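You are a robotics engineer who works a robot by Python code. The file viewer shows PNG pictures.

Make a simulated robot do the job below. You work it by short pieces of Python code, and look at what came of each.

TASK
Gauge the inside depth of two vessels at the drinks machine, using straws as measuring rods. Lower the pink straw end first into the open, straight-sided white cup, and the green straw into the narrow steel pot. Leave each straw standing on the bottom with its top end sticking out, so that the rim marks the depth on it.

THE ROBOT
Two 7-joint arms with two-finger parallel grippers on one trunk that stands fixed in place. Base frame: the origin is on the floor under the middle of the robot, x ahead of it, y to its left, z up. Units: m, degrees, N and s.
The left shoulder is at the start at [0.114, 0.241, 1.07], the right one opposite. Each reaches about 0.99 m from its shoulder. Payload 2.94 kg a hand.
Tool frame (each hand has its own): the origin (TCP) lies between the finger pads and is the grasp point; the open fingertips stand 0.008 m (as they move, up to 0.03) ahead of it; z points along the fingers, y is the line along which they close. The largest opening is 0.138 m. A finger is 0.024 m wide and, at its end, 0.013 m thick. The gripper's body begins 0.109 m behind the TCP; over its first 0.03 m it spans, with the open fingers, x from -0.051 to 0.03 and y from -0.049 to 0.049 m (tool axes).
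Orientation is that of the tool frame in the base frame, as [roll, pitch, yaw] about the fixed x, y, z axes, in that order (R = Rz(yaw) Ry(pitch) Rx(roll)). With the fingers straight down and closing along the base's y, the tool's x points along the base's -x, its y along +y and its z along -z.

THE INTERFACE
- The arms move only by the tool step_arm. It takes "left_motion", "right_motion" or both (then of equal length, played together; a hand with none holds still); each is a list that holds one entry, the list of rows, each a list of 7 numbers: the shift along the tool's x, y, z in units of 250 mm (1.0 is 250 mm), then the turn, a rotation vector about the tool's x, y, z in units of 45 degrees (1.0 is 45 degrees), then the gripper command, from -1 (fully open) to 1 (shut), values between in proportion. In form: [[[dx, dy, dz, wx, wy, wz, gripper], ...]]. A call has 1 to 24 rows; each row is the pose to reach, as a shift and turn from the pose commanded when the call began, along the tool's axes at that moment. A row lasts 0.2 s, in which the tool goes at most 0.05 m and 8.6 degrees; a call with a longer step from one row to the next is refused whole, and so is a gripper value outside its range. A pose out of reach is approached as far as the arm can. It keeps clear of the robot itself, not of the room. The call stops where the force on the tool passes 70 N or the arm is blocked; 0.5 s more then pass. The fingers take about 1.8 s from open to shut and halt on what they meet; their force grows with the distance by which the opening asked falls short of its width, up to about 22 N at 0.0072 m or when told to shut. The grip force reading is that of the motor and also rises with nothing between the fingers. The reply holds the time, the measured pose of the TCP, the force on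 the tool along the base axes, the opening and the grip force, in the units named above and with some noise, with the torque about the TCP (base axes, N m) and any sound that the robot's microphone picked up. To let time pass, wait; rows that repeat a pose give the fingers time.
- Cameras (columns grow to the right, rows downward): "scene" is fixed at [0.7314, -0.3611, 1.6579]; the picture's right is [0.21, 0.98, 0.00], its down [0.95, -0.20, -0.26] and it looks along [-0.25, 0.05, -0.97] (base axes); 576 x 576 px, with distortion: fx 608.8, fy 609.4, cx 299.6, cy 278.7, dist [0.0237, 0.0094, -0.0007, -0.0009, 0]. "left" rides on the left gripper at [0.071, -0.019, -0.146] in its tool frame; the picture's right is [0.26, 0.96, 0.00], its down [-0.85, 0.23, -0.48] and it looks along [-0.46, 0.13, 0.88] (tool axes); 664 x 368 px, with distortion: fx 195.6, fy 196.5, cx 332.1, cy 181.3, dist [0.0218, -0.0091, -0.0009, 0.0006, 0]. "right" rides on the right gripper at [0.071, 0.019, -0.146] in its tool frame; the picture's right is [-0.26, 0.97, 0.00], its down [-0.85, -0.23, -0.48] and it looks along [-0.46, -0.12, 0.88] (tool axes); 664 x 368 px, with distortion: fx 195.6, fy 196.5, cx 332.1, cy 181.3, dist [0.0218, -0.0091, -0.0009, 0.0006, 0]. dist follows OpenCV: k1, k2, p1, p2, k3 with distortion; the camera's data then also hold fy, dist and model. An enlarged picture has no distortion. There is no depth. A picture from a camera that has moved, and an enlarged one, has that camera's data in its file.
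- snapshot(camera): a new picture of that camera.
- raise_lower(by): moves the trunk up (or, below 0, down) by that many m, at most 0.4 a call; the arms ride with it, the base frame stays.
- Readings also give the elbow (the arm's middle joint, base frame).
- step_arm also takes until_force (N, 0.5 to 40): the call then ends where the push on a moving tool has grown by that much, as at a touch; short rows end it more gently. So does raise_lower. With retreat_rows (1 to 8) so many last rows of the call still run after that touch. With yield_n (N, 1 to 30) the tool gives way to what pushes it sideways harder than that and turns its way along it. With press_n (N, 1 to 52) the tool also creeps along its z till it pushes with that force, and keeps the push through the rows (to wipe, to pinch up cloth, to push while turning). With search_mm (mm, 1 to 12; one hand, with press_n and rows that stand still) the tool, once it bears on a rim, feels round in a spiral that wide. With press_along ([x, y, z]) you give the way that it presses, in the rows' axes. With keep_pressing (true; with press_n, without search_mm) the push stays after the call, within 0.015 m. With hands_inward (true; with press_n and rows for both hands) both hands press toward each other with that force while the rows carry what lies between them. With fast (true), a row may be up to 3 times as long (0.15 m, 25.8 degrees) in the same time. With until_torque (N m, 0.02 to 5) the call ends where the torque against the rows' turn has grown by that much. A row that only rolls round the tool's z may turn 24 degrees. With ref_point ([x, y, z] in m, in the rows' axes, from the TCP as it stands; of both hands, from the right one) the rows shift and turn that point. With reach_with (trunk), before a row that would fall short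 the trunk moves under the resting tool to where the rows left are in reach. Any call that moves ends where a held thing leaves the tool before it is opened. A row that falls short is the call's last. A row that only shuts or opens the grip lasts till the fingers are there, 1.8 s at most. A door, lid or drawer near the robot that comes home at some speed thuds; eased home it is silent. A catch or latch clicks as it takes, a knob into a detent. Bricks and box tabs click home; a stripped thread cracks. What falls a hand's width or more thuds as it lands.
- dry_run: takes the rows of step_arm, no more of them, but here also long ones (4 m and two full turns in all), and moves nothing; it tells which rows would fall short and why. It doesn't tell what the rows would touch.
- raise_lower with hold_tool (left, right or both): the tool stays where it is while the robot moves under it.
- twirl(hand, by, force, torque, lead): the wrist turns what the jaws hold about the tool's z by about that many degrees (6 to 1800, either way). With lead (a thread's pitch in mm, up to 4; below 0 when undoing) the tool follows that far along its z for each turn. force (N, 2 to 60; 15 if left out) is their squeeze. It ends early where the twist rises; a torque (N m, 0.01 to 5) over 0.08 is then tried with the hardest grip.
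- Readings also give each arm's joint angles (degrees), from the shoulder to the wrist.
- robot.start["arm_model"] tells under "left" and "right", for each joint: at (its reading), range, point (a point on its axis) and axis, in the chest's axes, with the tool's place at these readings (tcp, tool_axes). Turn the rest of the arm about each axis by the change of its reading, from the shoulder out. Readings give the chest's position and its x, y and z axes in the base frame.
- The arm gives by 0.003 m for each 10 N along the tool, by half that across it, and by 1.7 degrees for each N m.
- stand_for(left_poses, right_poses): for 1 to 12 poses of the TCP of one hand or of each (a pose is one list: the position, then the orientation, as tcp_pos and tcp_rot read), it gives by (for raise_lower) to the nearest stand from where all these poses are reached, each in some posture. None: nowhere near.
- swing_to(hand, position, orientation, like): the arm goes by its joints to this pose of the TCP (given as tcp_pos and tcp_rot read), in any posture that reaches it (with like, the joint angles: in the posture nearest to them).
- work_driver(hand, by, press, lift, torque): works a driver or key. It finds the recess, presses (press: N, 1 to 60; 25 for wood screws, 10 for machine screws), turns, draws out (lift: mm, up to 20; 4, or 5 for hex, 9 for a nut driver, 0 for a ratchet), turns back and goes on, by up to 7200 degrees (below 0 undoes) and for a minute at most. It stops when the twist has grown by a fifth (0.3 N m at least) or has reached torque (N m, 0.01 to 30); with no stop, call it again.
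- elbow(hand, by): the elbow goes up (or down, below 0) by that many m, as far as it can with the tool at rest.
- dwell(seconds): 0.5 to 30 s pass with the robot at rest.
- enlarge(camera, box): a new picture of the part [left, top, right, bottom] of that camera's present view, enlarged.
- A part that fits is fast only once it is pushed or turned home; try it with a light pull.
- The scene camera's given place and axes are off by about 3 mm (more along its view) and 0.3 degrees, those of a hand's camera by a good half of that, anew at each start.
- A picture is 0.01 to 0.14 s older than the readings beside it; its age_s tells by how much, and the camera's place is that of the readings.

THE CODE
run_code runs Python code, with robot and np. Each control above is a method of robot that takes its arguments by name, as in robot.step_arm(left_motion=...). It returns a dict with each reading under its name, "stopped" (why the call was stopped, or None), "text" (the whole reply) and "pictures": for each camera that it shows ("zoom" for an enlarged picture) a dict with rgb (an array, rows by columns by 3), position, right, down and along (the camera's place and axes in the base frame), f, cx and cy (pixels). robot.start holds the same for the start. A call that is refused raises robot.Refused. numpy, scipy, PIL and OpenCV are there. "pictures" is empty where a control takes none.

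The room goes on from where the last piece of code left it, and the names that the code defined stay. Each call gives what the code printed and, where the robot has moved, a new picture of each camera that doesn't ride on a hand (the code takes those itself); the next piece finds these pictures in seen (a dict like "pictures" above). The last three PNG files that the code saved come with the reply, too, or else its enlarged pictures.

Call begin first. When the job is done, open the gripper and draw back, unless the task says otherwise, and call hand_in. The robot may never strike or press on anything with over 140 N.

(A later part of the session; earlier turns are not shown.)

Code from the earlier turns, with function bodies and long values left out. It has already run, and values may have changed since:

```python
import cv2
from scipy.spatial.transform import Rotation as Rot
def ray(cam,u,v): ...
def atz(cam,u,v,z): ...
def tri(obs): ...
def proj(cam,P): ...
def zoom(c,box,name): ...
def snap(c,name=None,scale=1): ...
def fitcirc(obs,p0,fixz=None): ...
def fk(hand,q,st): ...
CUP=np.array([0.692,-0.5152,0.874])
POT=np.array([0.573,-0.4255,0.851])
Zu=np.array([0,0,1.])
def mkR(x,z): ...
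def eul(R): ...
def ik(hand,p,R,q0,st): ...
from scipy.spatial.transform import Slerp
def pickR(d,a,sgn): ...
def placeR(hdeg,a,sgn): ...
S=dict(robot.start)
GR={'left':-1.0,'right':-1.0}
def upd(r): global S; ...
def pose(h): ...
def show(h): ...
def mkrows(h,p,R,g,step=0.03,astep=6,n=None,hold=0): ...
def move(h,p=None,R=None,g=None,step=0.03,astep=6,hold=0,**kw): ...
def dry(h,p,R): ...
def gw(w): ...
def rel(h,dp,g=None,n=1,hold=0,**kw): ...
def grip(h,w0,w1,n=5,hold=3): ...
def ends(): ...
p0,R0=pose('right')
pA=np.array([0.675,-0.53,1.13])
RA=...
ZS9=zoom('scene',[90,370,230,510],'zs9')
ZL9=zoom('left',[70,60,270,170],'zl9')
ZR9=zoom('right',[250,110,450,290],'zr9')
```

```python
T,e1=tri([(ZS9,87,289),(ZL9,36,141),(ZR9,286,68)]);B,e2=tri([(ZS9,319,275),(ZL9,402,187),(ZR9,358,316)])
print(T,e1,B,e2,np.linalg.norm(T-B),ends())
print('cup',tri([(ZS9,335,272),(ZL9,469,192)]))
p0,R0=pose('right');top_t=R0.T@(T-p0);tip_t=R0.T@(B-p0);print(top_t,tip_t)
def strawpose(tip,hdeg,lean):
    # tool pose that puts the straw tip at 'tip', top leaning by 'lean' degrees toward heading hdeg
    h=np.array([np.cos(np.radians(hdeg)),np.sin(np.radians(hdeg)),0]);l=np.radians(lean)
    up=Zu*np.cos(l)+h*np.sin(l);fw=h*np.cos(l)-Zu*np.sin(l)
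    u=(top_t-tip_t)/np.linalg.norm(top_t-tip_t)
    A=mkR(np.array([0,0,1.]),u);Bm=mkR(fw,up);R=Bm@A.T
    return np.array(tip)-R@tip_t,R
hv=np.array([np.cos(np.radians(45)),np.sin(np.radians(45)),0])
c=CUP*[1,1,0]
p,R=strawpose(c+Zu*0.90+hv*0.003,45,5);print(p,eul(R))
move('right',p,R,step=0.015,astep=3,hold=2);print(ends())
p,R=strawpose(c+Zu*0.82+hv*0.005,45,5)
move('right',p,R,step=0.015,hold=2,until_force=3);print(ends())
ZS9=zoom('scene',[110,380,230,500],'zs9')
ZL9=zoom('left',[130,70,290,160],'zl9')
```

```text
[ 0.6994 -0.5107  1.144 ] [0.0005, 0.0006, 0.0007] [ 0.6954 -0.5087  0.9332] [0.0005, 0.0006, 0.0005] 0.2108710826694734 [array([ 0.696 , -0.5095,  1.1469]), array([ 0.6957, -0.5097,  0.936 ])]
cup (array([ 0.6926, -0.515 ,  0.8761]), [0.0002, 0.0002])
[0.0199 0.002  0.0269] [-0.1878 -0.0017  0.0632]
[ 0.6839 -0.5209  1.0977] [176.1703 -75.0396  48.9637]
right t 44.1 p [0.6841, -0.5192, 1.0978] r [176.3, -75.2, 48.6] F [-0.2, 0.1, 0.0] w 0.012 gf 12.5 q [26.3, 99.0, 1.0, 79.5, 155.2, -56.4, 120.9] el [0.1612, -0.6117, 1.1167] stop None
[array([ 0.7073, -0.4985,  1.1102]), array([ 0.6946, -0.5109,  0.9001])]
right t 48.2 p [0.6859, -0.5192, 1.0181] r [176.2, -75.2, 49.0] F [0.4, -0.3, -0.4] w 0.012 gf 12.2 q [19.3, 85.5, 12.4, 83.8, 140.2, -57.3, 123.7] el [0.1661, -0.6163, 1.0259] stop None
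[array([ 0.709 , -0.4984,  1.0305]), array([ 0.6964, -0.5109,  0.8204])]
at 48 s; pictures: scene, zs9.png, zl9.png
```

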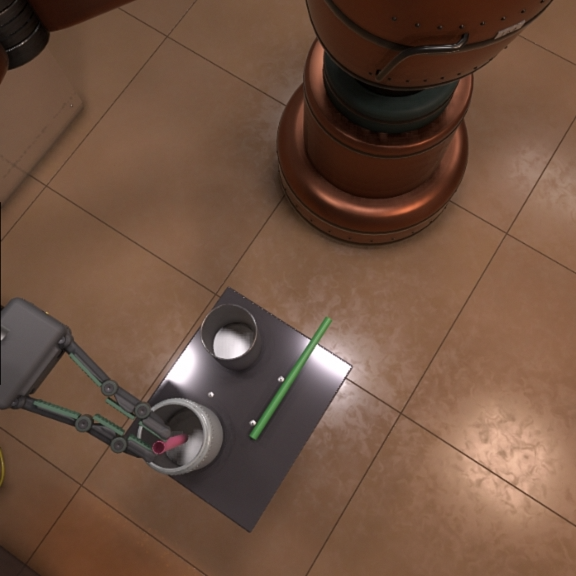

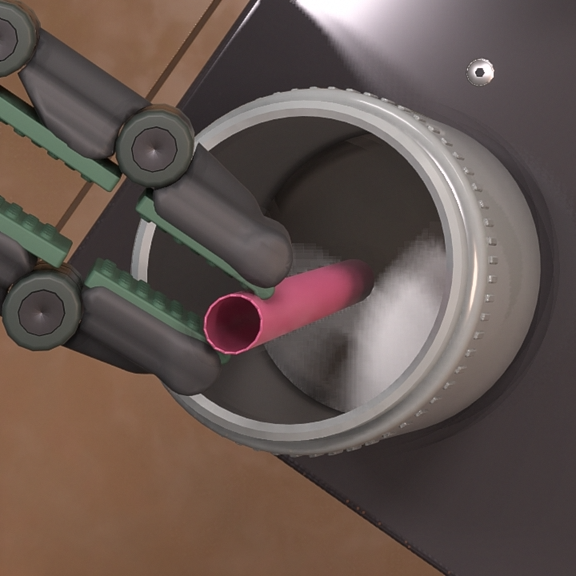

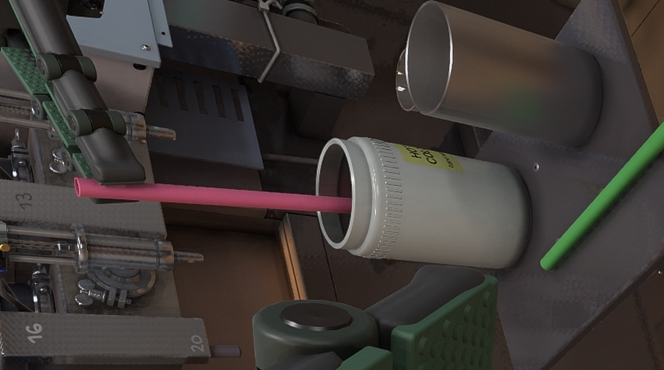

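```python
p,R=strawpose(c+Zu*0.765+hv*0.015,45,5)
move('right',p,R,step=0.01,hold=2,until_force=3);print(ends())
if not S['stopped']:
    p,R=strawpose(c+Zu*0.729+hv*0.016,45,5)
    move('right',p,R,step=0.0015,until_force=2.0);print(ends())
ZS9=zoom('scene',[120,380,240,500],'zs9')
ZL9=zoom('left',[160,80,280,150],'zl9')
ZR9=zoom('right',[250,110,450,290],'zr9')
```

```text
right t 51.0 p [0.6924, -0.5125, 0.9635] r [175.3, -74.8, 49.9] F [0.4, -0.5, -0.3] w 0.012 gf 12.0 q [18.7, 81.2, 10.0, 84.7, 137.7, -55.4, 120.4] el [0.1694, -0.6166, 0.9962] stop None
[array([ 0.7155, -0.4915,  0.9757]), array([ 0.7026, -0.5058,  0.7658])]
right t 56.0 p [0.6916, -0.5123, 0.9351] r [176.0, -75.4, 49.3] F [0.4, -0.1, 1.4] w 0.012 gf 12.5 q [18.3, 78.5, 9.4, 84.2, 136.9, -55.3, 118.2] el [0.1713, -0.611, 0.98] stop stopped in row 22 (right hand): the force on the tool changed by as much as was asked; the commanded pose now lies on the row's line, as far along as the tool got
[array([ 0.7146, -0.4914,  0.9477]), array([ 0.7027, -0.5036,  0.7375])]
at 56 s; pictures: scene, zs9.png, zl9.png, zr9.png
```

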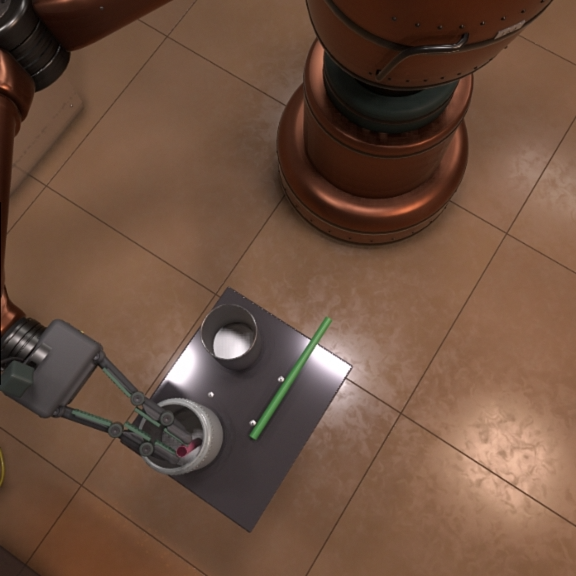

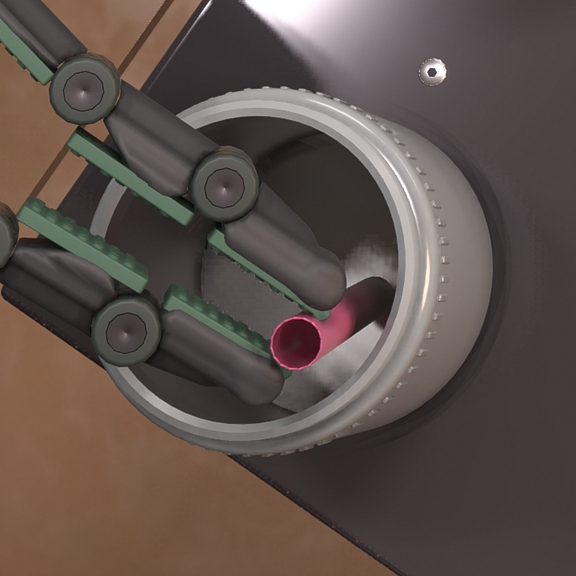

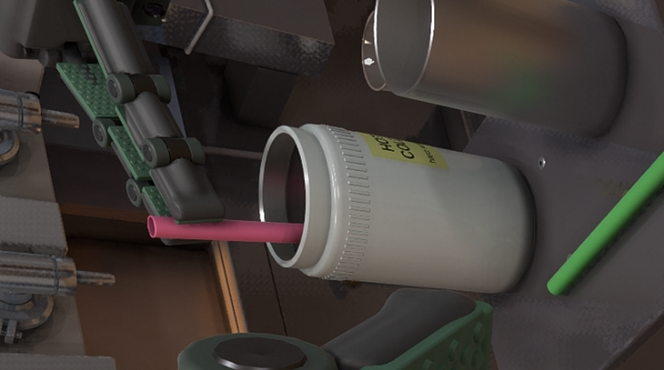

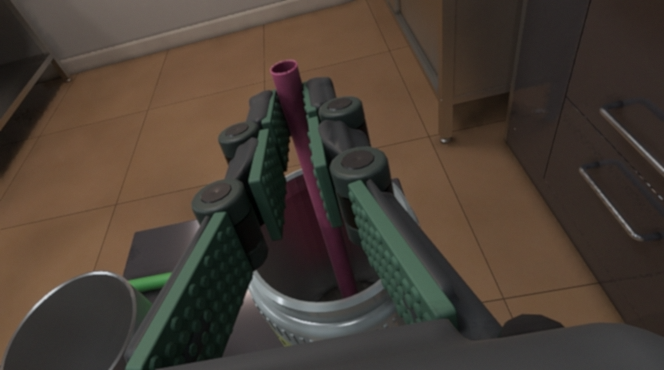

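```python
upd(robot.dwell(seconds=1));print(S['right_mean force'])
grip('right',0.0075,0.026,n=6,hold=4)
upd(robot.dwell(seconds=2))
ZS10=zoom('scene',[120,380,240,500],'zs10')
ZL10=zoom('left',[160,80,280,150],'zl10')
ZR10=zoom('right',[250,110,450,290],'zr10')
```

```text
[0.39, -0.08, 1.85]
right t 59.4 p [0.692, -0.5134, 0.9349] r [176.7, -75.4, 48.6] F [0.6, -0.3, -1.0] w 0.0265 gf 0.0 q [18.1, 78.5, 9.5, 84.2, 137.0, -55.3, 118.3] el [0.1679, -0.6135, 0.9793] stop None
[0.0, -0.15, 0.47]
at 61 s; pictures: scene, zs10.png, zl10.png, zr10.png
```

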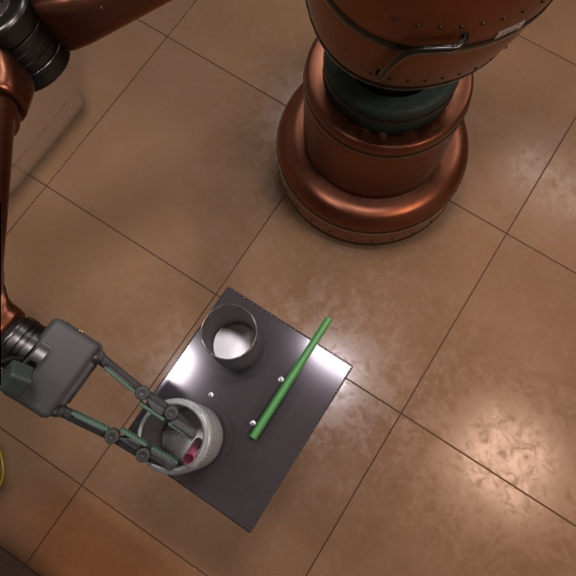

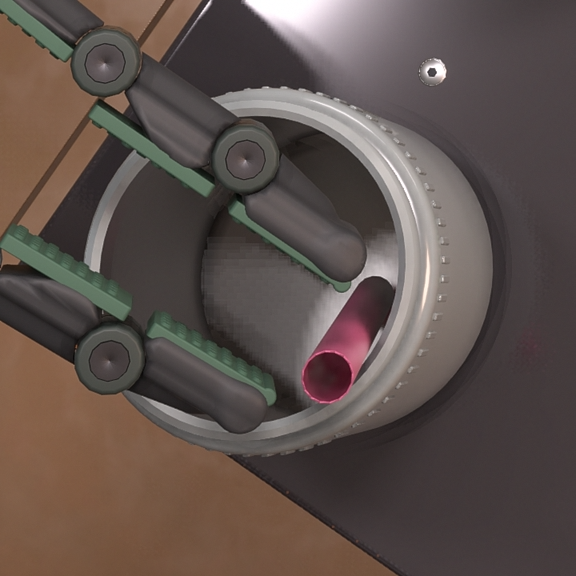

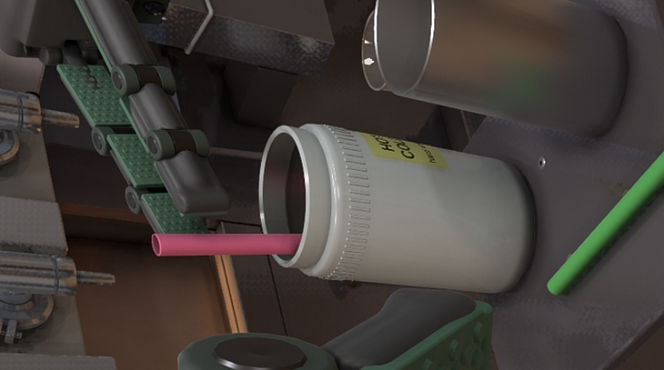

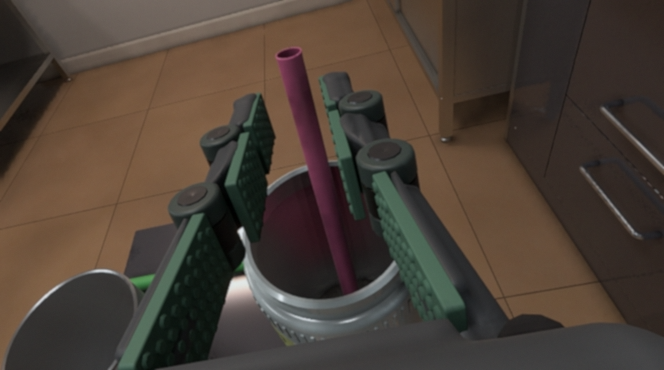

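```python
p0,R0=pose('right')
move('right',p0-R0[:,2]*0.04+Zu*0.01,R0,step=0.01)
move('right',np.array([0.63,-0.55,1.08]),R0,step=0.025)
Gn=np.array([0.5629,-0.2794,0.7372]);Gf=np.array([0.713,-0.427,0.7372]);dg=(Gf-Gn)/np.linalg.norm(Gf-Gn)
Rp=pickR(dg,22,1)
dry('right',np.array([0.57,-0.285,1.0]),Rp)
ZS11=zoom('scene',[120,380,240,500],'zs11')
```

```text
right t 62.8 p [0.6645, -0.5414, 0.955] r [176.7, -75.3, 48.6] F [-0.6, 0.2, 0.2] w 0.0265 gf 0.0 q [12.3, 80.5, 16.4, 83.1, 139.7, -59.1, 117.5] el [0.1425, -0.6169, 0.9896] stop None
right t 64.7 p [0.6305, -0.547, 1.0803] r [176.7, -75.1, 48.5] F [-0.4, 0.5, -0.4] w 0.0265 gf 0.1 q [5.2, 87.6, 33.2, 85.2, 140.6, -64.2, 129.1] el [0.1283, -0.6234, 1.0432] stop None
every row is in reach
at 65 s; pictures: scene, zs11.png
```

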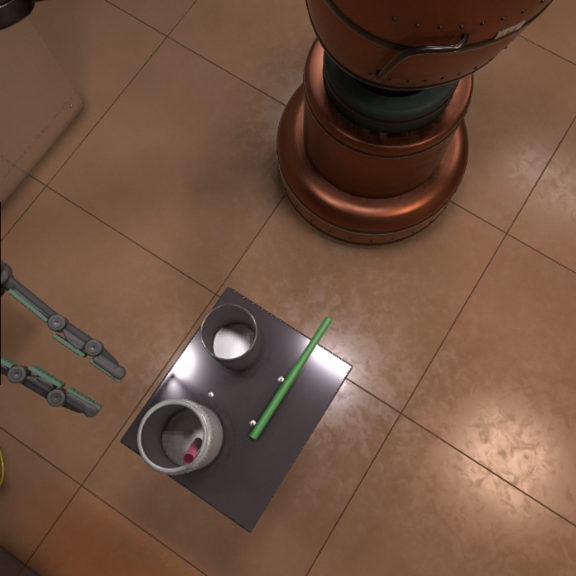

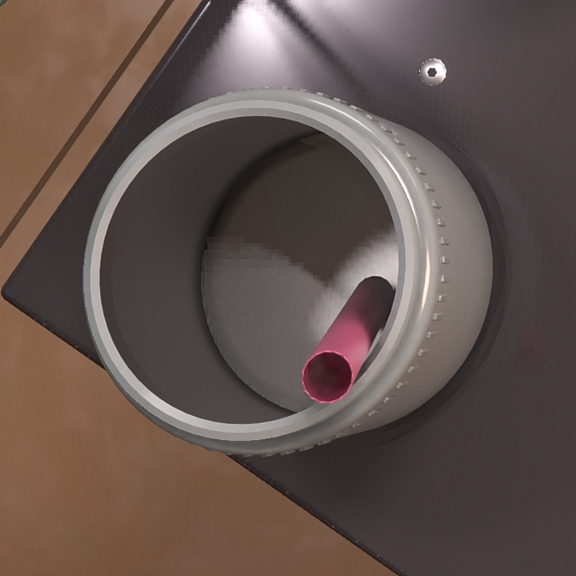

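```python
move('right',np.array([0.57,-0.285,1.03]),Rp,astep=5.5,g=gw(0.032))
print(fk('right',np.array(S['right_joint angles']),S)[2])
gp=Gn+dg*0.011+Zu*0.014
dry('right',gp,Rp)
```

```text
right t 69.9 p [0.5699, -0.2869, 1.0299] r [-179.9, 22.0, 135.6] F [0.5, -0.2, -1.3] w 0.0325 gf 0.1 q [101.6, 78.1, -56.5, 127.7, 97.2, -110.4, 116.1] el [0.3379, -0.5229, 1.1728] stop None
[array([ 0.0905, -0.1745,  1.0456]), array([ 0.1164, -0.2407,  1.066 ]), array([ 0.1765, -0.3312,  1.0944]), array([ 0.339 , -0.5237,  1.1735]), array([ 0.3906, -0.4264,  1.2065]), array([ 0.5021, -0.2183,  1.2683]), array([ 0.5169, -0.2328,  1.2173])]
every row is in reach
at 70 s; pictures: scene
```

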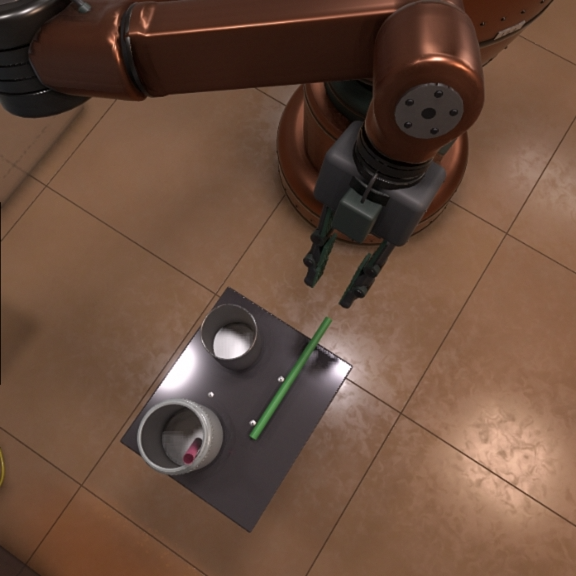

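```python
move('right',gp-Rp[:,2]*0.055,Rp,step=0.025,hold=2)
ZR12=zoom('right',[250,90,450,290],'zr12')
ZS12=zoom('scene',[230,290,400,460],'zs12')
ZL12=zoom('left',[230,60,330,150],'zl12')
print(proj(ZR12,[Gn,Gf]),proj(ZS12,[Gn,Gf]),proj(ZL12,[Gn,Gf]))
```

```text
right t 72.7 p [0.5572, -0.2713, 0.8035] r [180.0, 22.0, 135.6] F [0.7, -0.2, -0.5] w 0.0325 gf 0.0 q [83.4, 74.3, -75.6, 138.3, 68.2, -93.6, 128.4] el [0.3509, -0.5305, 1.0846] stop None
[[287.1174  87.406 ]
 [342.5087 248.8612]] [[334.7331  96.5447]
 [ 77.5812 500.554 ]] [[397.1158 153.0716]
 [260.3017 306.5431]]
at 73 s; pictures: scene, zr12.png, zs12.png, zl12.png
```

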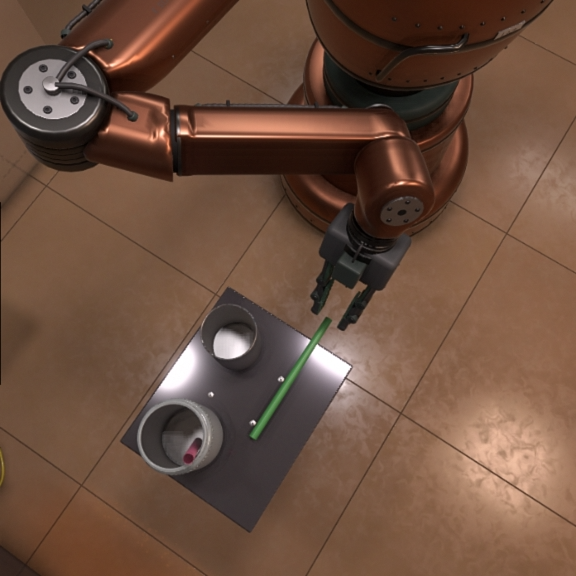

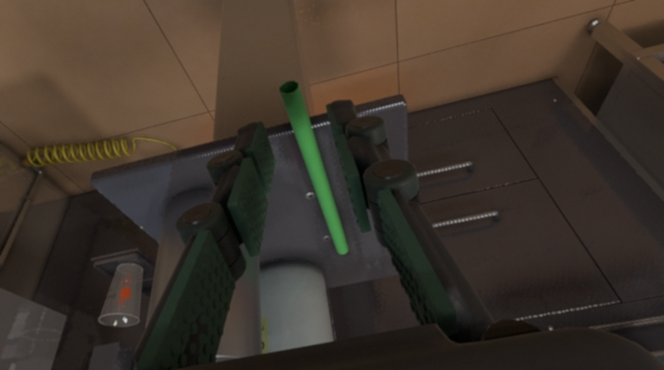

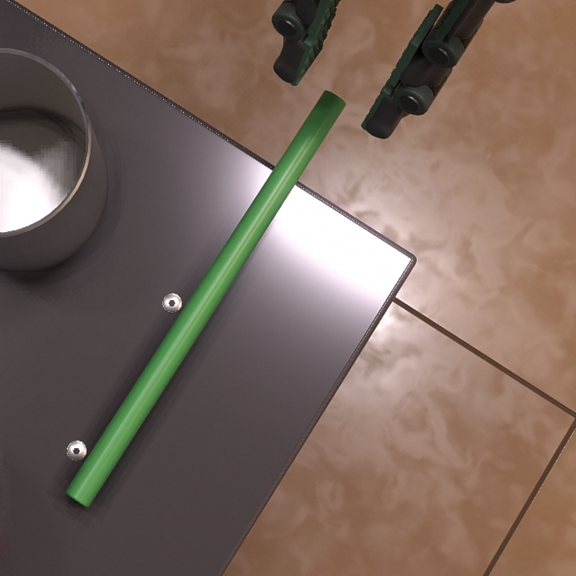

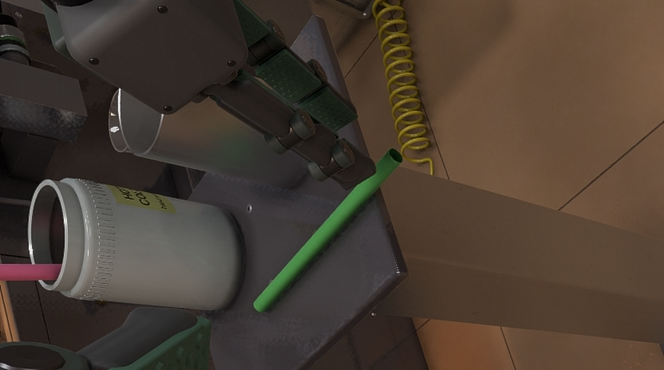

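```python
gp=Gn+dg*0.012+Zu*0.014
move('right',gp,Rp,step=0.008,hold=2,until_force=4)
p0,R0=pose('right');print(R0.T@(Gn-p0),R0.T@(Gf-p0))
ZR12=zoom('right',[250,90,450,290],'zr12')
ZS12=zoom('scene',[230,290,400,460],'zs12')
ZL12=zoom('left',[250,70,330,130],'zl12')
```

```text
right t 75.5 p [0.5722, -0.2891, 0.7502] r [180.0, 22.0, 135.6] F [0.7, -0.1, 0.8] w 0.0325 gf 0.1 q [77.4, 73.2, -78.6, 134.1, 60.1, -89.2, 126.2] el [0.35, -0.5377, 1.0534] stop None
[0.0173 0.0004 0.007 ] [-0.1779 -0.      0.0859]
at 76 s; pictures: scene, zr12.png, zs12.png, zl12.png
```

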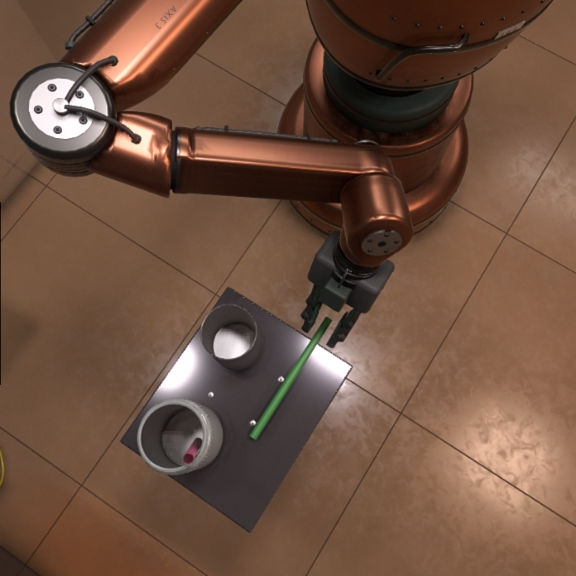

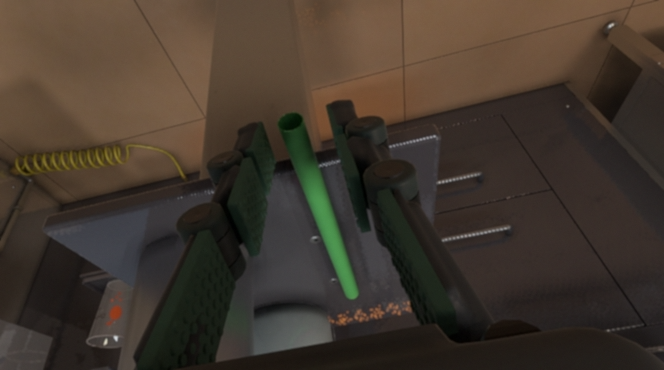

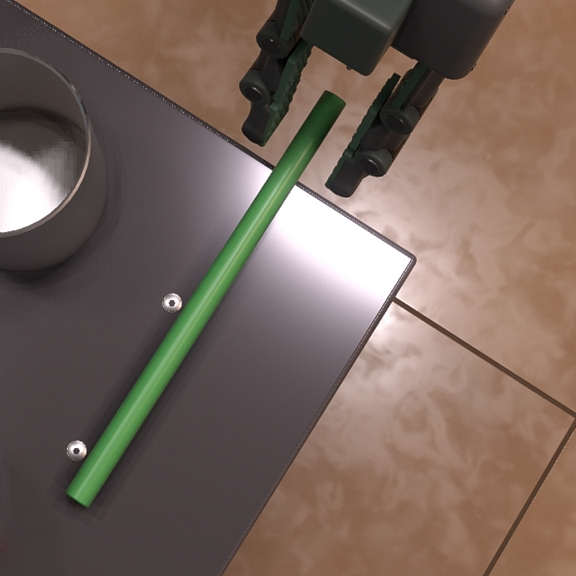

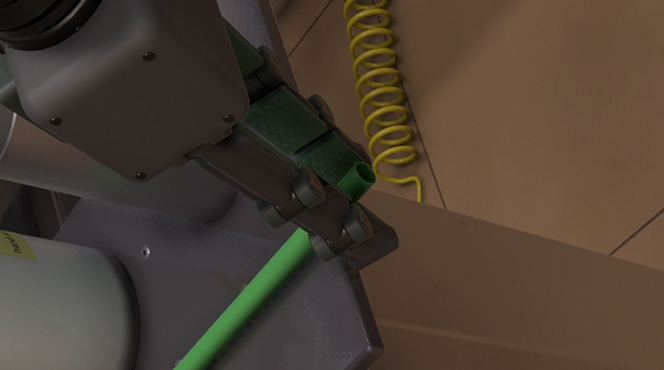

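```python
grip('right',0.032,0.0075,n=6)
pg,Rg=pose('right')
top_t=Rg.T@(Gn-pg);tip_t=Rg.T@(Gf-pg);print(top_t,tip_t)
if 0.009<S['right_width']<0.015:
    rel('right',[0,0,0.04],n=6,hold=2)
ZR13=zoom('right',[250,90,450,290],'zr13')
ZS13=zoom('scene',[230,290,400,460],'zs13')
ZL13=zoom('left',[230,60,330,150],'zl13')
print(proj(ZR13,ends()),proj(ZS13,ends()),proj(ZL13,ends()))
```

```text
right t 77.7 p [0.5725, -0.289, 0.7506] r [-179.9, 21.8, 135.5] F [-0.5, 0.0, -1.0] w 0.0118 gf 9.1 q [77.4, 73.2, -78.5, 134.0, 60.3, -89.2, 126.1] el [0.3515, -0.5368, 1.0541] stop None
[0.01, -0.17, -0.12]
[0.0176 0.0001 0.0074] [-0.1779  0.0002  0.0856]
right t 79.5 p [0.5708, -0.2884, 0.7885] r [-179.9, 21.8, 135.5] F [-0.1, -0.1, 0.0] w 0.0118 gf 8.2 q [81.1, 75.2, -76.2, 135.4, 65.8, -91.1, 125.0] el [0.3459, -0.5407, 1.0787] stop None
[[286.5013 113.515 ]
 [351.6128 288.2283]] [[339.2481  75.66  ]
 [ 71.4556 495.6507]] [[352.8057 137.1881]
 [218.6587 300.4435]]
at 79 s; pictures: scene, zr13.png, zs13.png, zl13.png
```

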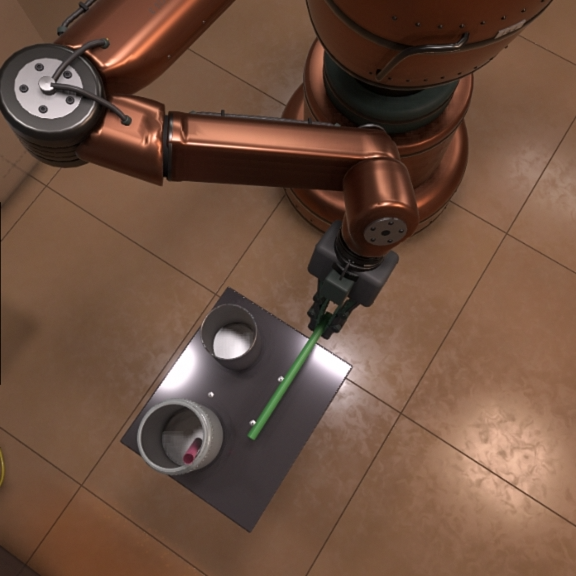

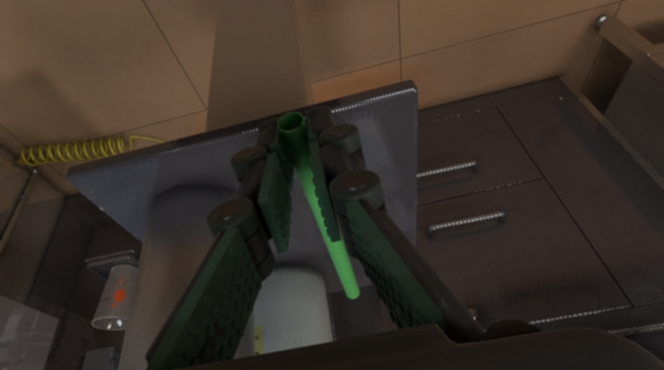

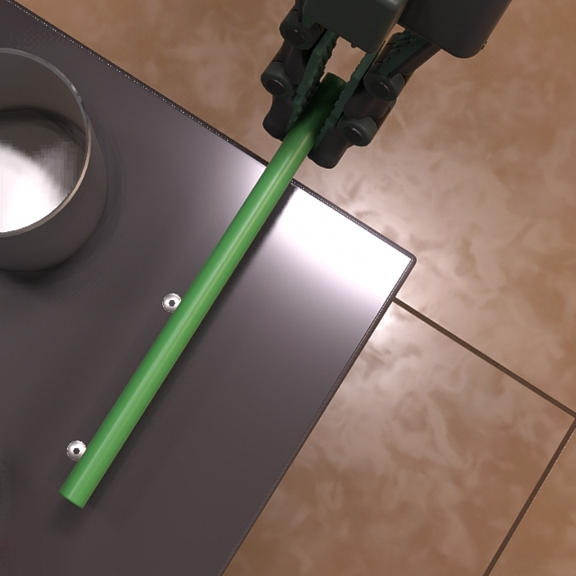

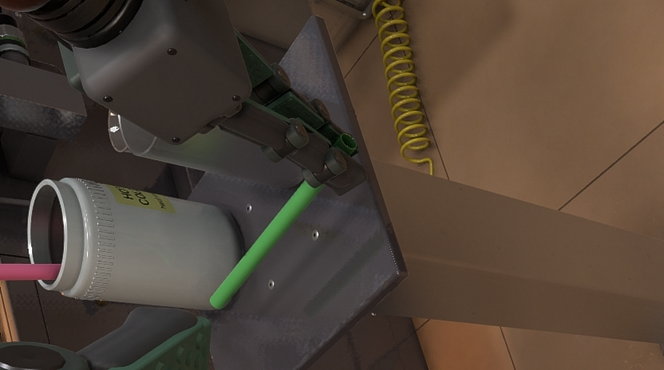

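```python
p0,R0=pose('right')
move('right',np.array([0.575,-0.29,1.05]),R0,step=0.025)
cp=POT*[1,1,0]
pA,RA=strawpose(cp+Zu*0.92,45,5);print(pA,eul(RA))
p0,R0=pose('right');sl=Slerp([0,1],Rot.from_matrix([R0,RA]))
for t in np.linspace(0,1,9):
    tp=p0+(pA-p0)*t+sl(t).as_matrix()@tip_t;print(tp,round(np.linalg.norm(tp-[0.72,-0.485,0.947]),3))
rows=mkrows('right',pA,RA,GR['right'],n=18)
for z in (0.88,0.85,0.82,0.79,0.76,0.73):
    rows+=mkrows('right',*strawpose(cp+Zu*z+hv*0.012,45,5),GR['right'],n=1)
print(robot.dry_run(right_motion=[rows])['text'])
```

```text
right t 82.3 p [0.5735, -0.2899, 1.0502] r [-179.9, 21.7, 135.5] F [0.2, -0.6, -0.4] w 0.0118 gf 9.6 q [111.5, 80.2, -66.2, 125.4, 100.1, -107.0, 113.6] el [0.3234, -0.5213, 1.2062] stop None
[ 0.5756 -0.4227  1.1174] [-179.961   -63.2      44.9563]
[ 0.714  -0.4279  1.0365] 0.106
[ 0.6913 -0.4591  1.0152] 0.078
[ 0.667  -0.4803  0.992 ] 0.07
[ 0.6428 -0.4912  0.969 ] 0.08
[ 0.6203 -0.4922  0.9481] 0.1
[ 0.6009 -0.4843  0.9313] 0.12
[ 0.586  -0.4691  0.9203] 0.138
[ 0.5765 -0.4487  0.9162] 0.151
[ 0.573  -0.4255  0.92  ] 0.161
every row is in reach
at 82 s; pictures: scene
```

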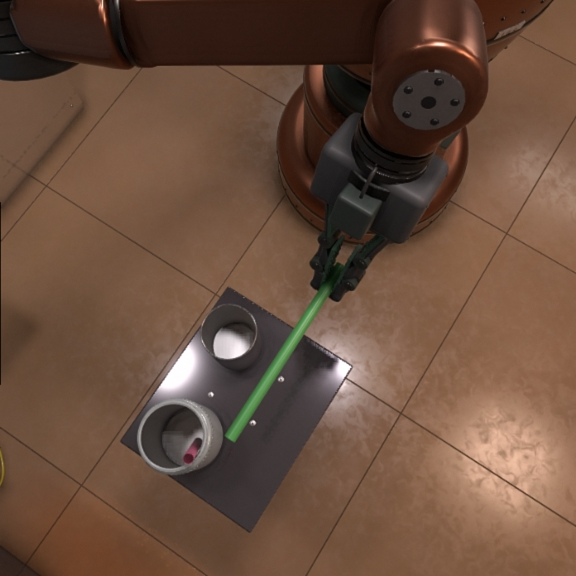

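```python
move('right',pA+Zu*0.01,RA,astep=5.2)
print(ends())
ZS14=zoom('scene',[150,260,290,400],'zs14')
ZL14=zoom('left',[70,20,280,140],'zl14')
ZR14=zoom('right',[250,110,450,290],'zr14')
print(proj(ZS14,ends()+[POT]),proj(ZL14,ends()+[POT]),proj(ZR14,ends()))
```

```text
right t 87.3 p [0.574, -0.4234, 1.1272] r [178.8, -63.1, 46.0] F [0.8, 0.7, -0.5] w 0.0118 gf 8.4 q [100.1, 123.4, -70.3, 112.2, 150.0, -49.8, 140.4] el [0.0583, -0.5959, 1.1876] stop None
[array([ 0.5843, -0.4131,  1.1395]), array([ 0.5725, -0.4278,  0.9299])]
[[233.4778  98.3517]
 [282.2251 247.2841]
 [320.5055 293.6281]] [[ 19.7876  80.2827]
 [420.4815 170.2526]
 [516.0806 197.5239]] [[280.8297  94.5566]
 [353.3038 284.2989]]
at 87 s; pictures: scene, zs14.png, zl14.png, zr14.png
```

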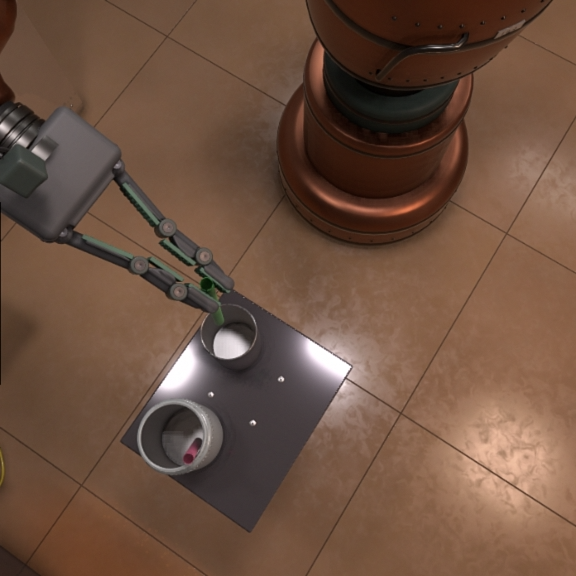

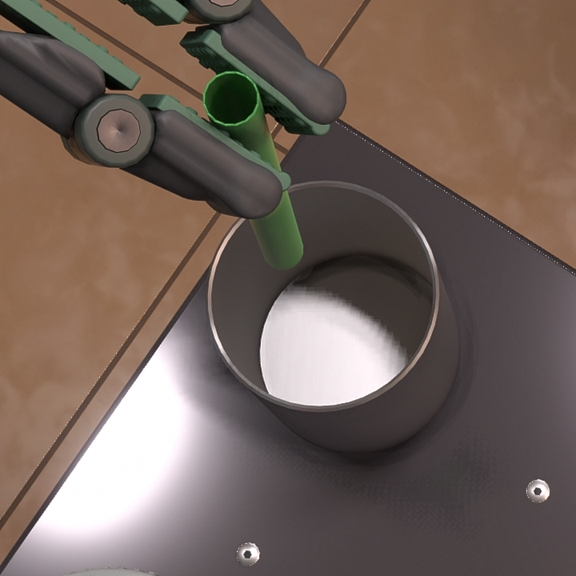

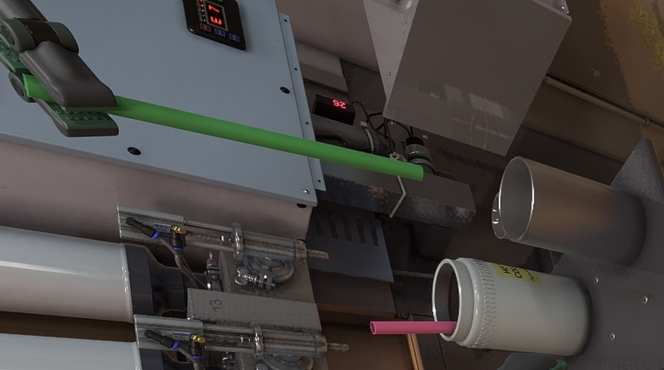

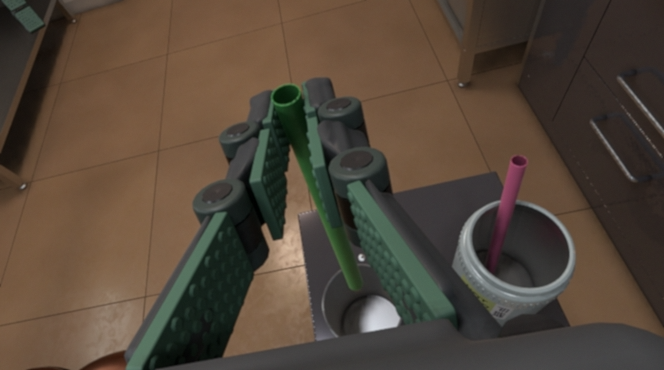

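```python
T,e1=tri([(ZS14,231,98),(ZL14,23,85),(ZR14,286,95)]);B,e2=tri([(ZS14,284,250),(ZL14,422,173),(ZR14,354,287)])
print(T,e1,B,e2,np.linalg.norm(T-B),ends())
POT,e=tri([(ZS14,323,296),(ZL14,517,198)]);print('pot',POT,e)
print('pot r',fitcirc([(ZS14,*p) for p in [(327,186),(212,296),(320,404),(434,290)]],[.573,-.425,.85,.036],POT[2]))
p0,R0=pose('right');top_t=R0.T@(T-p0);tip_t=R0.T@(B-p0);print(top_t,tip_t)
cp=POT*[1,1,0]
move('right',*strawpose(cp+Zu*0.88+hv*0.002,45,5.5),step=0.015,astep=3,hold=2);print(ends())
assert np.linalg.norm((ends()[1]-cp)[:2])<0.01
move('right',*strawpose(cp+Zu*0.81+hv*0.006,45,5.5),step=0.012,hold=2,until_force=3);print(ends())
if not S['stopped']:
    move('right',*strawpose(cp+Zu*0.76+hv*0.013,45,5.5),step=0.01,hold=2,until_force=3);print(ends())
if not S['stopped']:
    move('right',*strawpose(cp+Zu*0.727+hv*0.014,45,5.5),step=0.0015,until_force=2.0);print(ends())
upd(robot.dwell(seconds=1));print(S['right_mean force'])
ZS15=zoom('scene',[180,280,290,390],'zs15')
ZL15=zoom('left',[150,40,290,150],'zl15')
ZR15=zoom('right',[250,110,450,290],'zr15')
```

```text
[ 0.5854 -0.4141  1.1388] [0.0015, 0.0011, 0.0005] [ 0.573  -0.4283  0.928 ] [0.0007, 0.0015, 0.0017] 0.21158591400678525 [array([ 0.5843, -0.4131,  1.1395]), array([ 0.5725, -0.4278,  0.9299])]
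pot [ 0.5735 -0.4249  0.8503] [0.0003, 0.0003]
pot r (array([ 0.5731, -0.4248,  0.8503,  0.036 ]), np.float64(0.00011750205116938667))
[0.0169 0.0015 0.0078] [-0.1795  0.0008  0.0864]
right t 88.7 p [0.5792, -0.4175, 1.0795] r [179.8, -63.0, 45.0] F [-0.2, -0.6, -0.1] w 0.0118 gf 8.8 q [97.5, 123.6, -74.7, 115.2, 151.9, -44.3, 135.1] el [0.0583, -0.5959, 1.1876] stop None
[array([ 0.5907, -0.4082,  1.091 ]), array([ 0.5768, -0.4215,  0.8803])]
right t 92.0 p [0.5798, -0.4159, 1.0092] r [179.8, -63.0, 45.0] F [0.8, 0.5, 0.5] w 0.0118 gf 8.5 q [94.7, 122.8, -81.9, 117.5, 155.9, -37.2, 124.7] el [0.0681, -0.5963, 1.1826] stop None
[array([ 0.5913, -0.4066,  1.0207]), array([ 0.5774, -0.4199,  0.81  ])]
right t 94.7 p [0.5867, -0.41, 0.9603] r [179.2, -62.5, 46.2] F [-0.5, 0.1, 0.2] w 0.0118 gf 9.0 q [92.8, 119.8, -86.8, 117.5, 159.0, -32.7, 116.7] el [0.0881, -0.5997, 1.1788] stop None
[array([ 0.5981, -0.4005,  0.9717]), array([ 0.5838, -0.416 ,  0.7612])]
right t 99.1 p [0.5851, -0.4103, 0.9348] r [179.0, -62.6, 46.3] F [-0.6, 0.8, 1.9] w 0.0118 gf 8.4 q [92.1, 118.6, -89.9, 117.1, 162.2, -30.7, 110.9] el [0.098, -0.6004, 1.1793] stop stopped in row 20 (right hand): the force on the tool changed by as much as was asked; the commanded pose now lies on the row's line, as far along as the tool got
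[array([ 0.5965, -0.4008,  0.9462]), array([ 0.5827, -0.4162,  0.7357])]
[0.16, -0.05, 1.53]
at 100 s; pictures: scene, zs15.png, zl15.png, zr15.png
```

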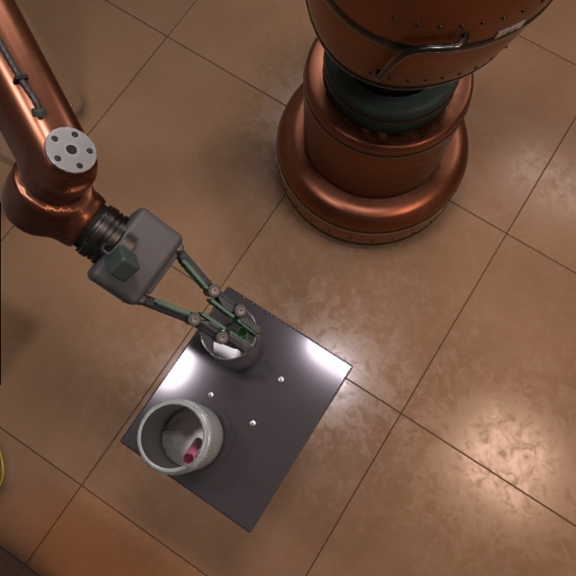

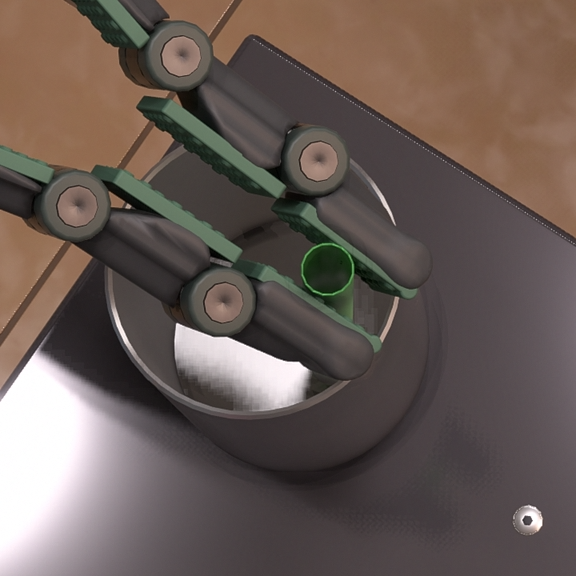

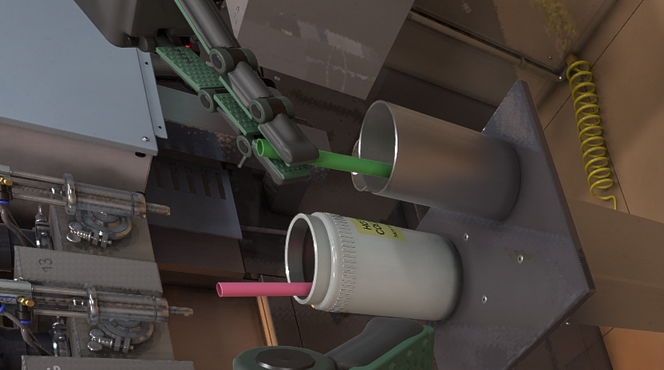

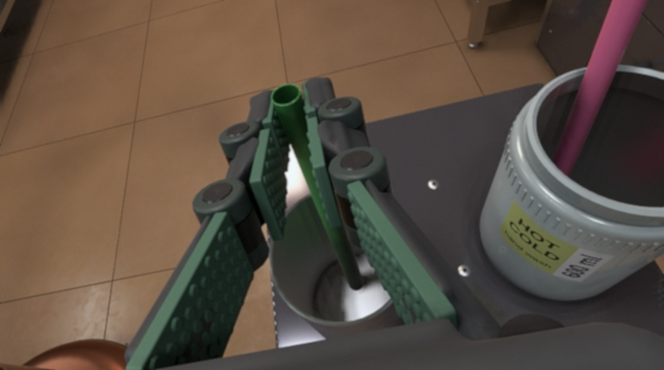

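```python
grip('right',0.0075,0.03,n=7,hold=4)
upd(robot.dwell(seconds=2))
ZS16=zoom('scene',[180,280,290,390],'zs16')
ZL16=zoom('left',[150,40,290,150],'zl16')
ZR16=zoom('right',[250,110,450,290],'zr16')
```

```text
right t 102.5 p [0.5846, -0.4101, 0.935] r [179.3, -62.7, 45.7] F [-0.1, 0.3, -0.7] w 0.0297 gf 0.1 q [91.8, 118.8, -89.6, 117.6, 161.9, -30.1, 111.6] el [0.0919, -0.6001, 1.1773] stop None
[0.15, -0.05, 0.26]
at 105 s; pictures: scene, zs16.png, zl16.png, zr16.png
```

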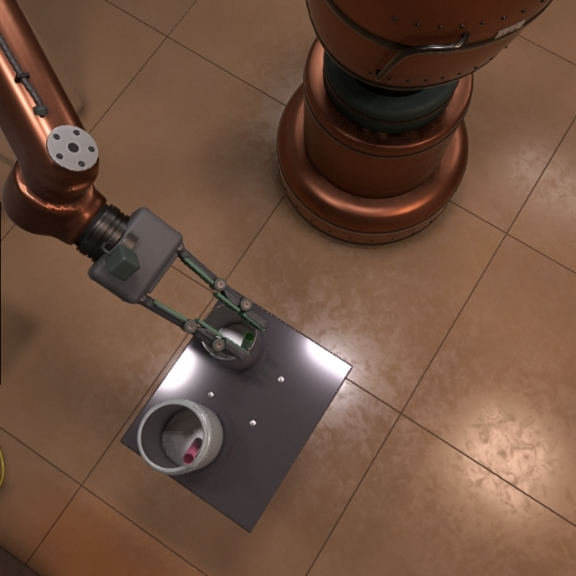

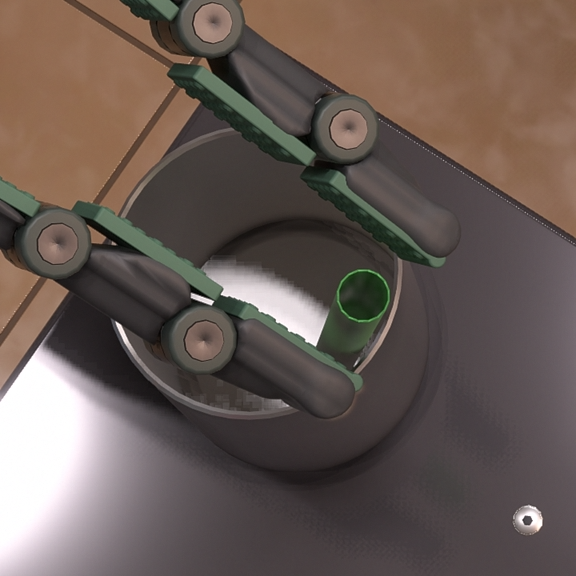

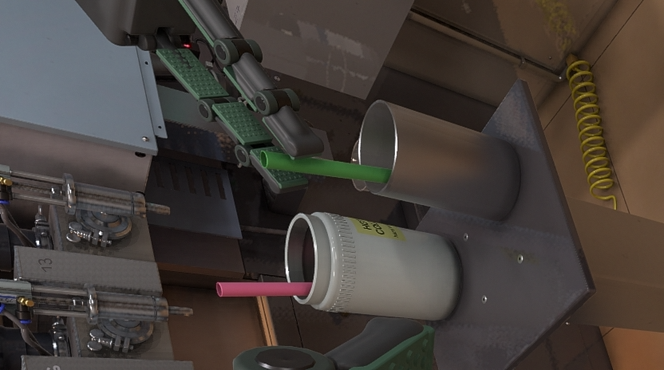

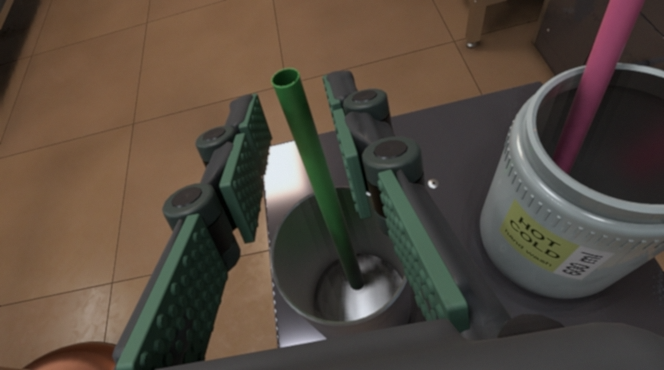

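```python
p0,R0=pose('right')
t1=p0-R0[:,2]*0.04+Zu*0.04
dry('right',t1,R0)
move('right',t1,R0,step=0.008)
t2=np.array([0.52,-0.50,1.08])
dry('right',t2,R0)
move('right',t2,R0,step=0.02)
move('right',None,None,g=-1.0,hold=2)
ZSa=zoom('scene',[110,280,320,490],'zsa')
upd(robot.dwell(seconds=10))
ZS17=zoom('scene',[110,280,320,490],'zs17')
ZL17=zoom('left',[150,40,290,150],'zl17')
df=np.abs(cv2.GaussianBlur(ZSa['rgb'].astype(np.float32),(0,0),1.5)-cv2.GaussianBlur(ZS17['rgb'].astype(np.float32),(0,0),1.5)).max(2)
print('max diff',df.max())
R17=snap('right','r17',2)
```

```text
every row is in reach
right t 106.8 p [0.5604, -0.4356, 0.9931] r [179.3, -62.7, 45.7] F [0.5, -0.3, 0.5] w 0.0297 gf 0.1 q [94.8, 125.4, -85.2, 117.0, 159.0, -39.1, 118.6] el [0.0501, -0.5918, 1.182] stop None
every row is in reach
right t 108.7 p [0.5219, -0.5008, 1.0807] r [179.4, -62.7, 45.7] F [-0.2, 0.3, 0.0] w 0.0297 gf 0.0 q [103.5, 131.1, -82.0, 107.4, 156.8, -57.8, 124.9] el [0.0133, -0.584, 1.1678] stop None
right t 110.8 p [0.5212, -0.4994, 1.0794] r [179.5, -62.6, 45.4] F [0.2, -0.4, -0.5] w 0.138 gf 0.1 q [103.4, 131.1, -82.0, 107.5, 156.9, -57.8, 124.9] el [0.0133, -0.584, 1.1678] stop None
max diff 2.4709244
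at 121 s; pictures: scene, zs17.png, zl17.png, r17.png
```

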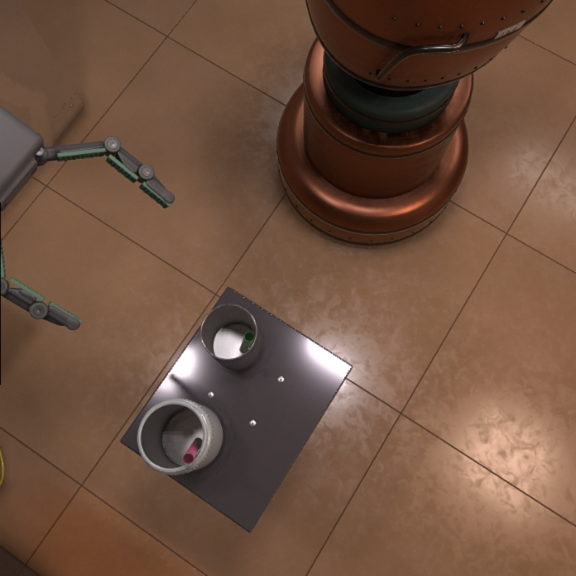

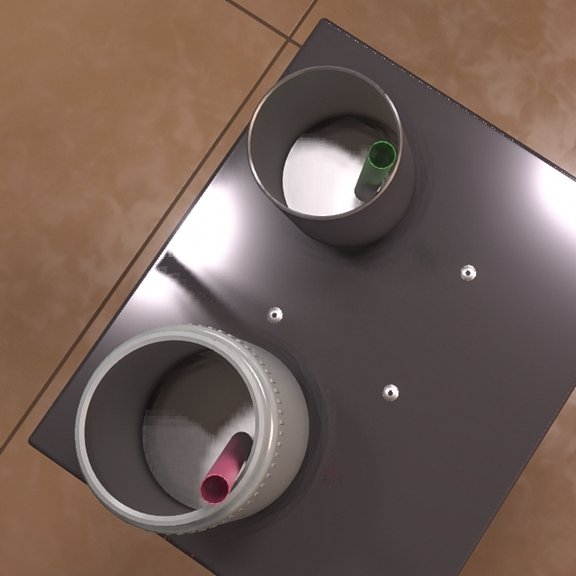

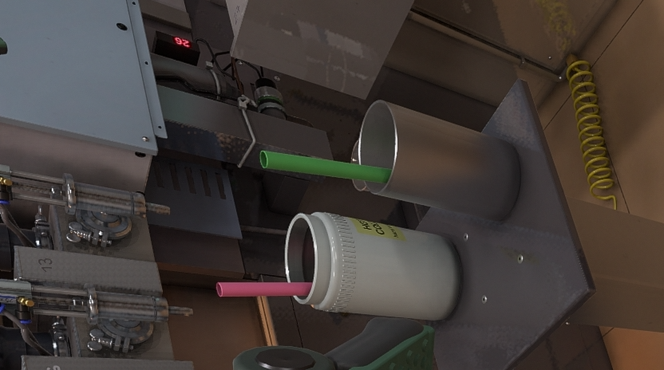

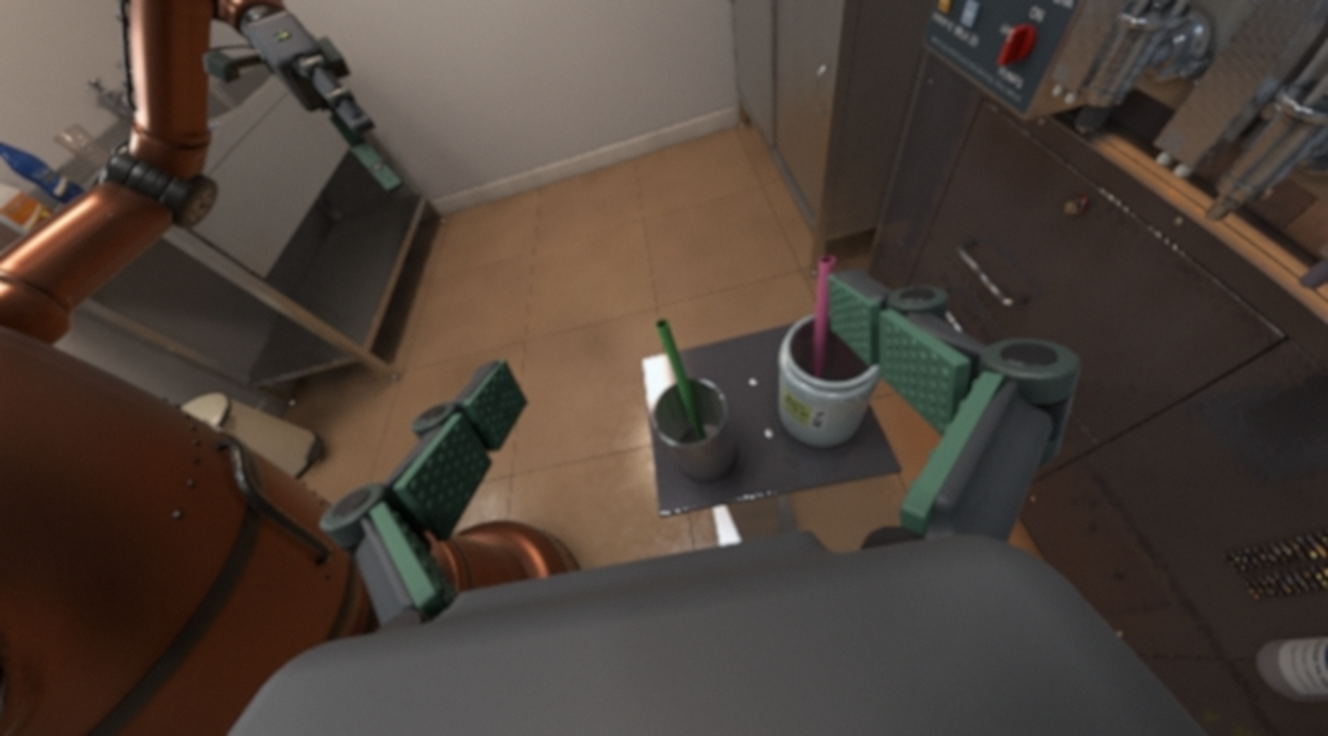

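```python
for nm,top,bot,zb,rim in (('pink',[(ZS17,215,489),(ZL17,220,289),(R17,414,130)],(242,444),0.7375,0.8755),('green',[(ZS17,382,155),(ZL17,264,158),(R17,331,162)],(367,190),0.7355,0.8505)):
    T,e=tri(top);B=atz(ZS17,*bot,zb);u=(T-B)/np.linalg.norm(T-B)
    print(nm,T,e,B,'len',np.linalg.norm(T-B).round(4),'lean',np.degrees(np.arccos(u[2])).round(1),'above rim',(T[2]-rim).round(3),'depth',round(rim-zb,3))
print('cup',atz(ZS17,173,430,0.875),'pot',atz(ZS17,326,142,0.8505))
```

```text
pink [ 0.7242 -0.4869  0.9471] [0.0006, 0.0004, 0.0009] [ 0.7019 -0.5056  0.7375] len 0.2116 lean 7.9 above rim 0.072 depth 0.138
green [ 0.6025 -0.3945  0.9433] [0.0002, 0.0004, 0.0003] [ 0.5823 -0.4158  0.7355] len 0.2099 lean 8.0 above rim 0.093 depth 0.115
cup [ 0.6938 -0.5136  0.875 ] pot [ 0.5737 -0.4242  0.8505]
at 121 s; pictures: none, as the robot has not moved
```

Request:
hand_in()

```text
Handed in.
```

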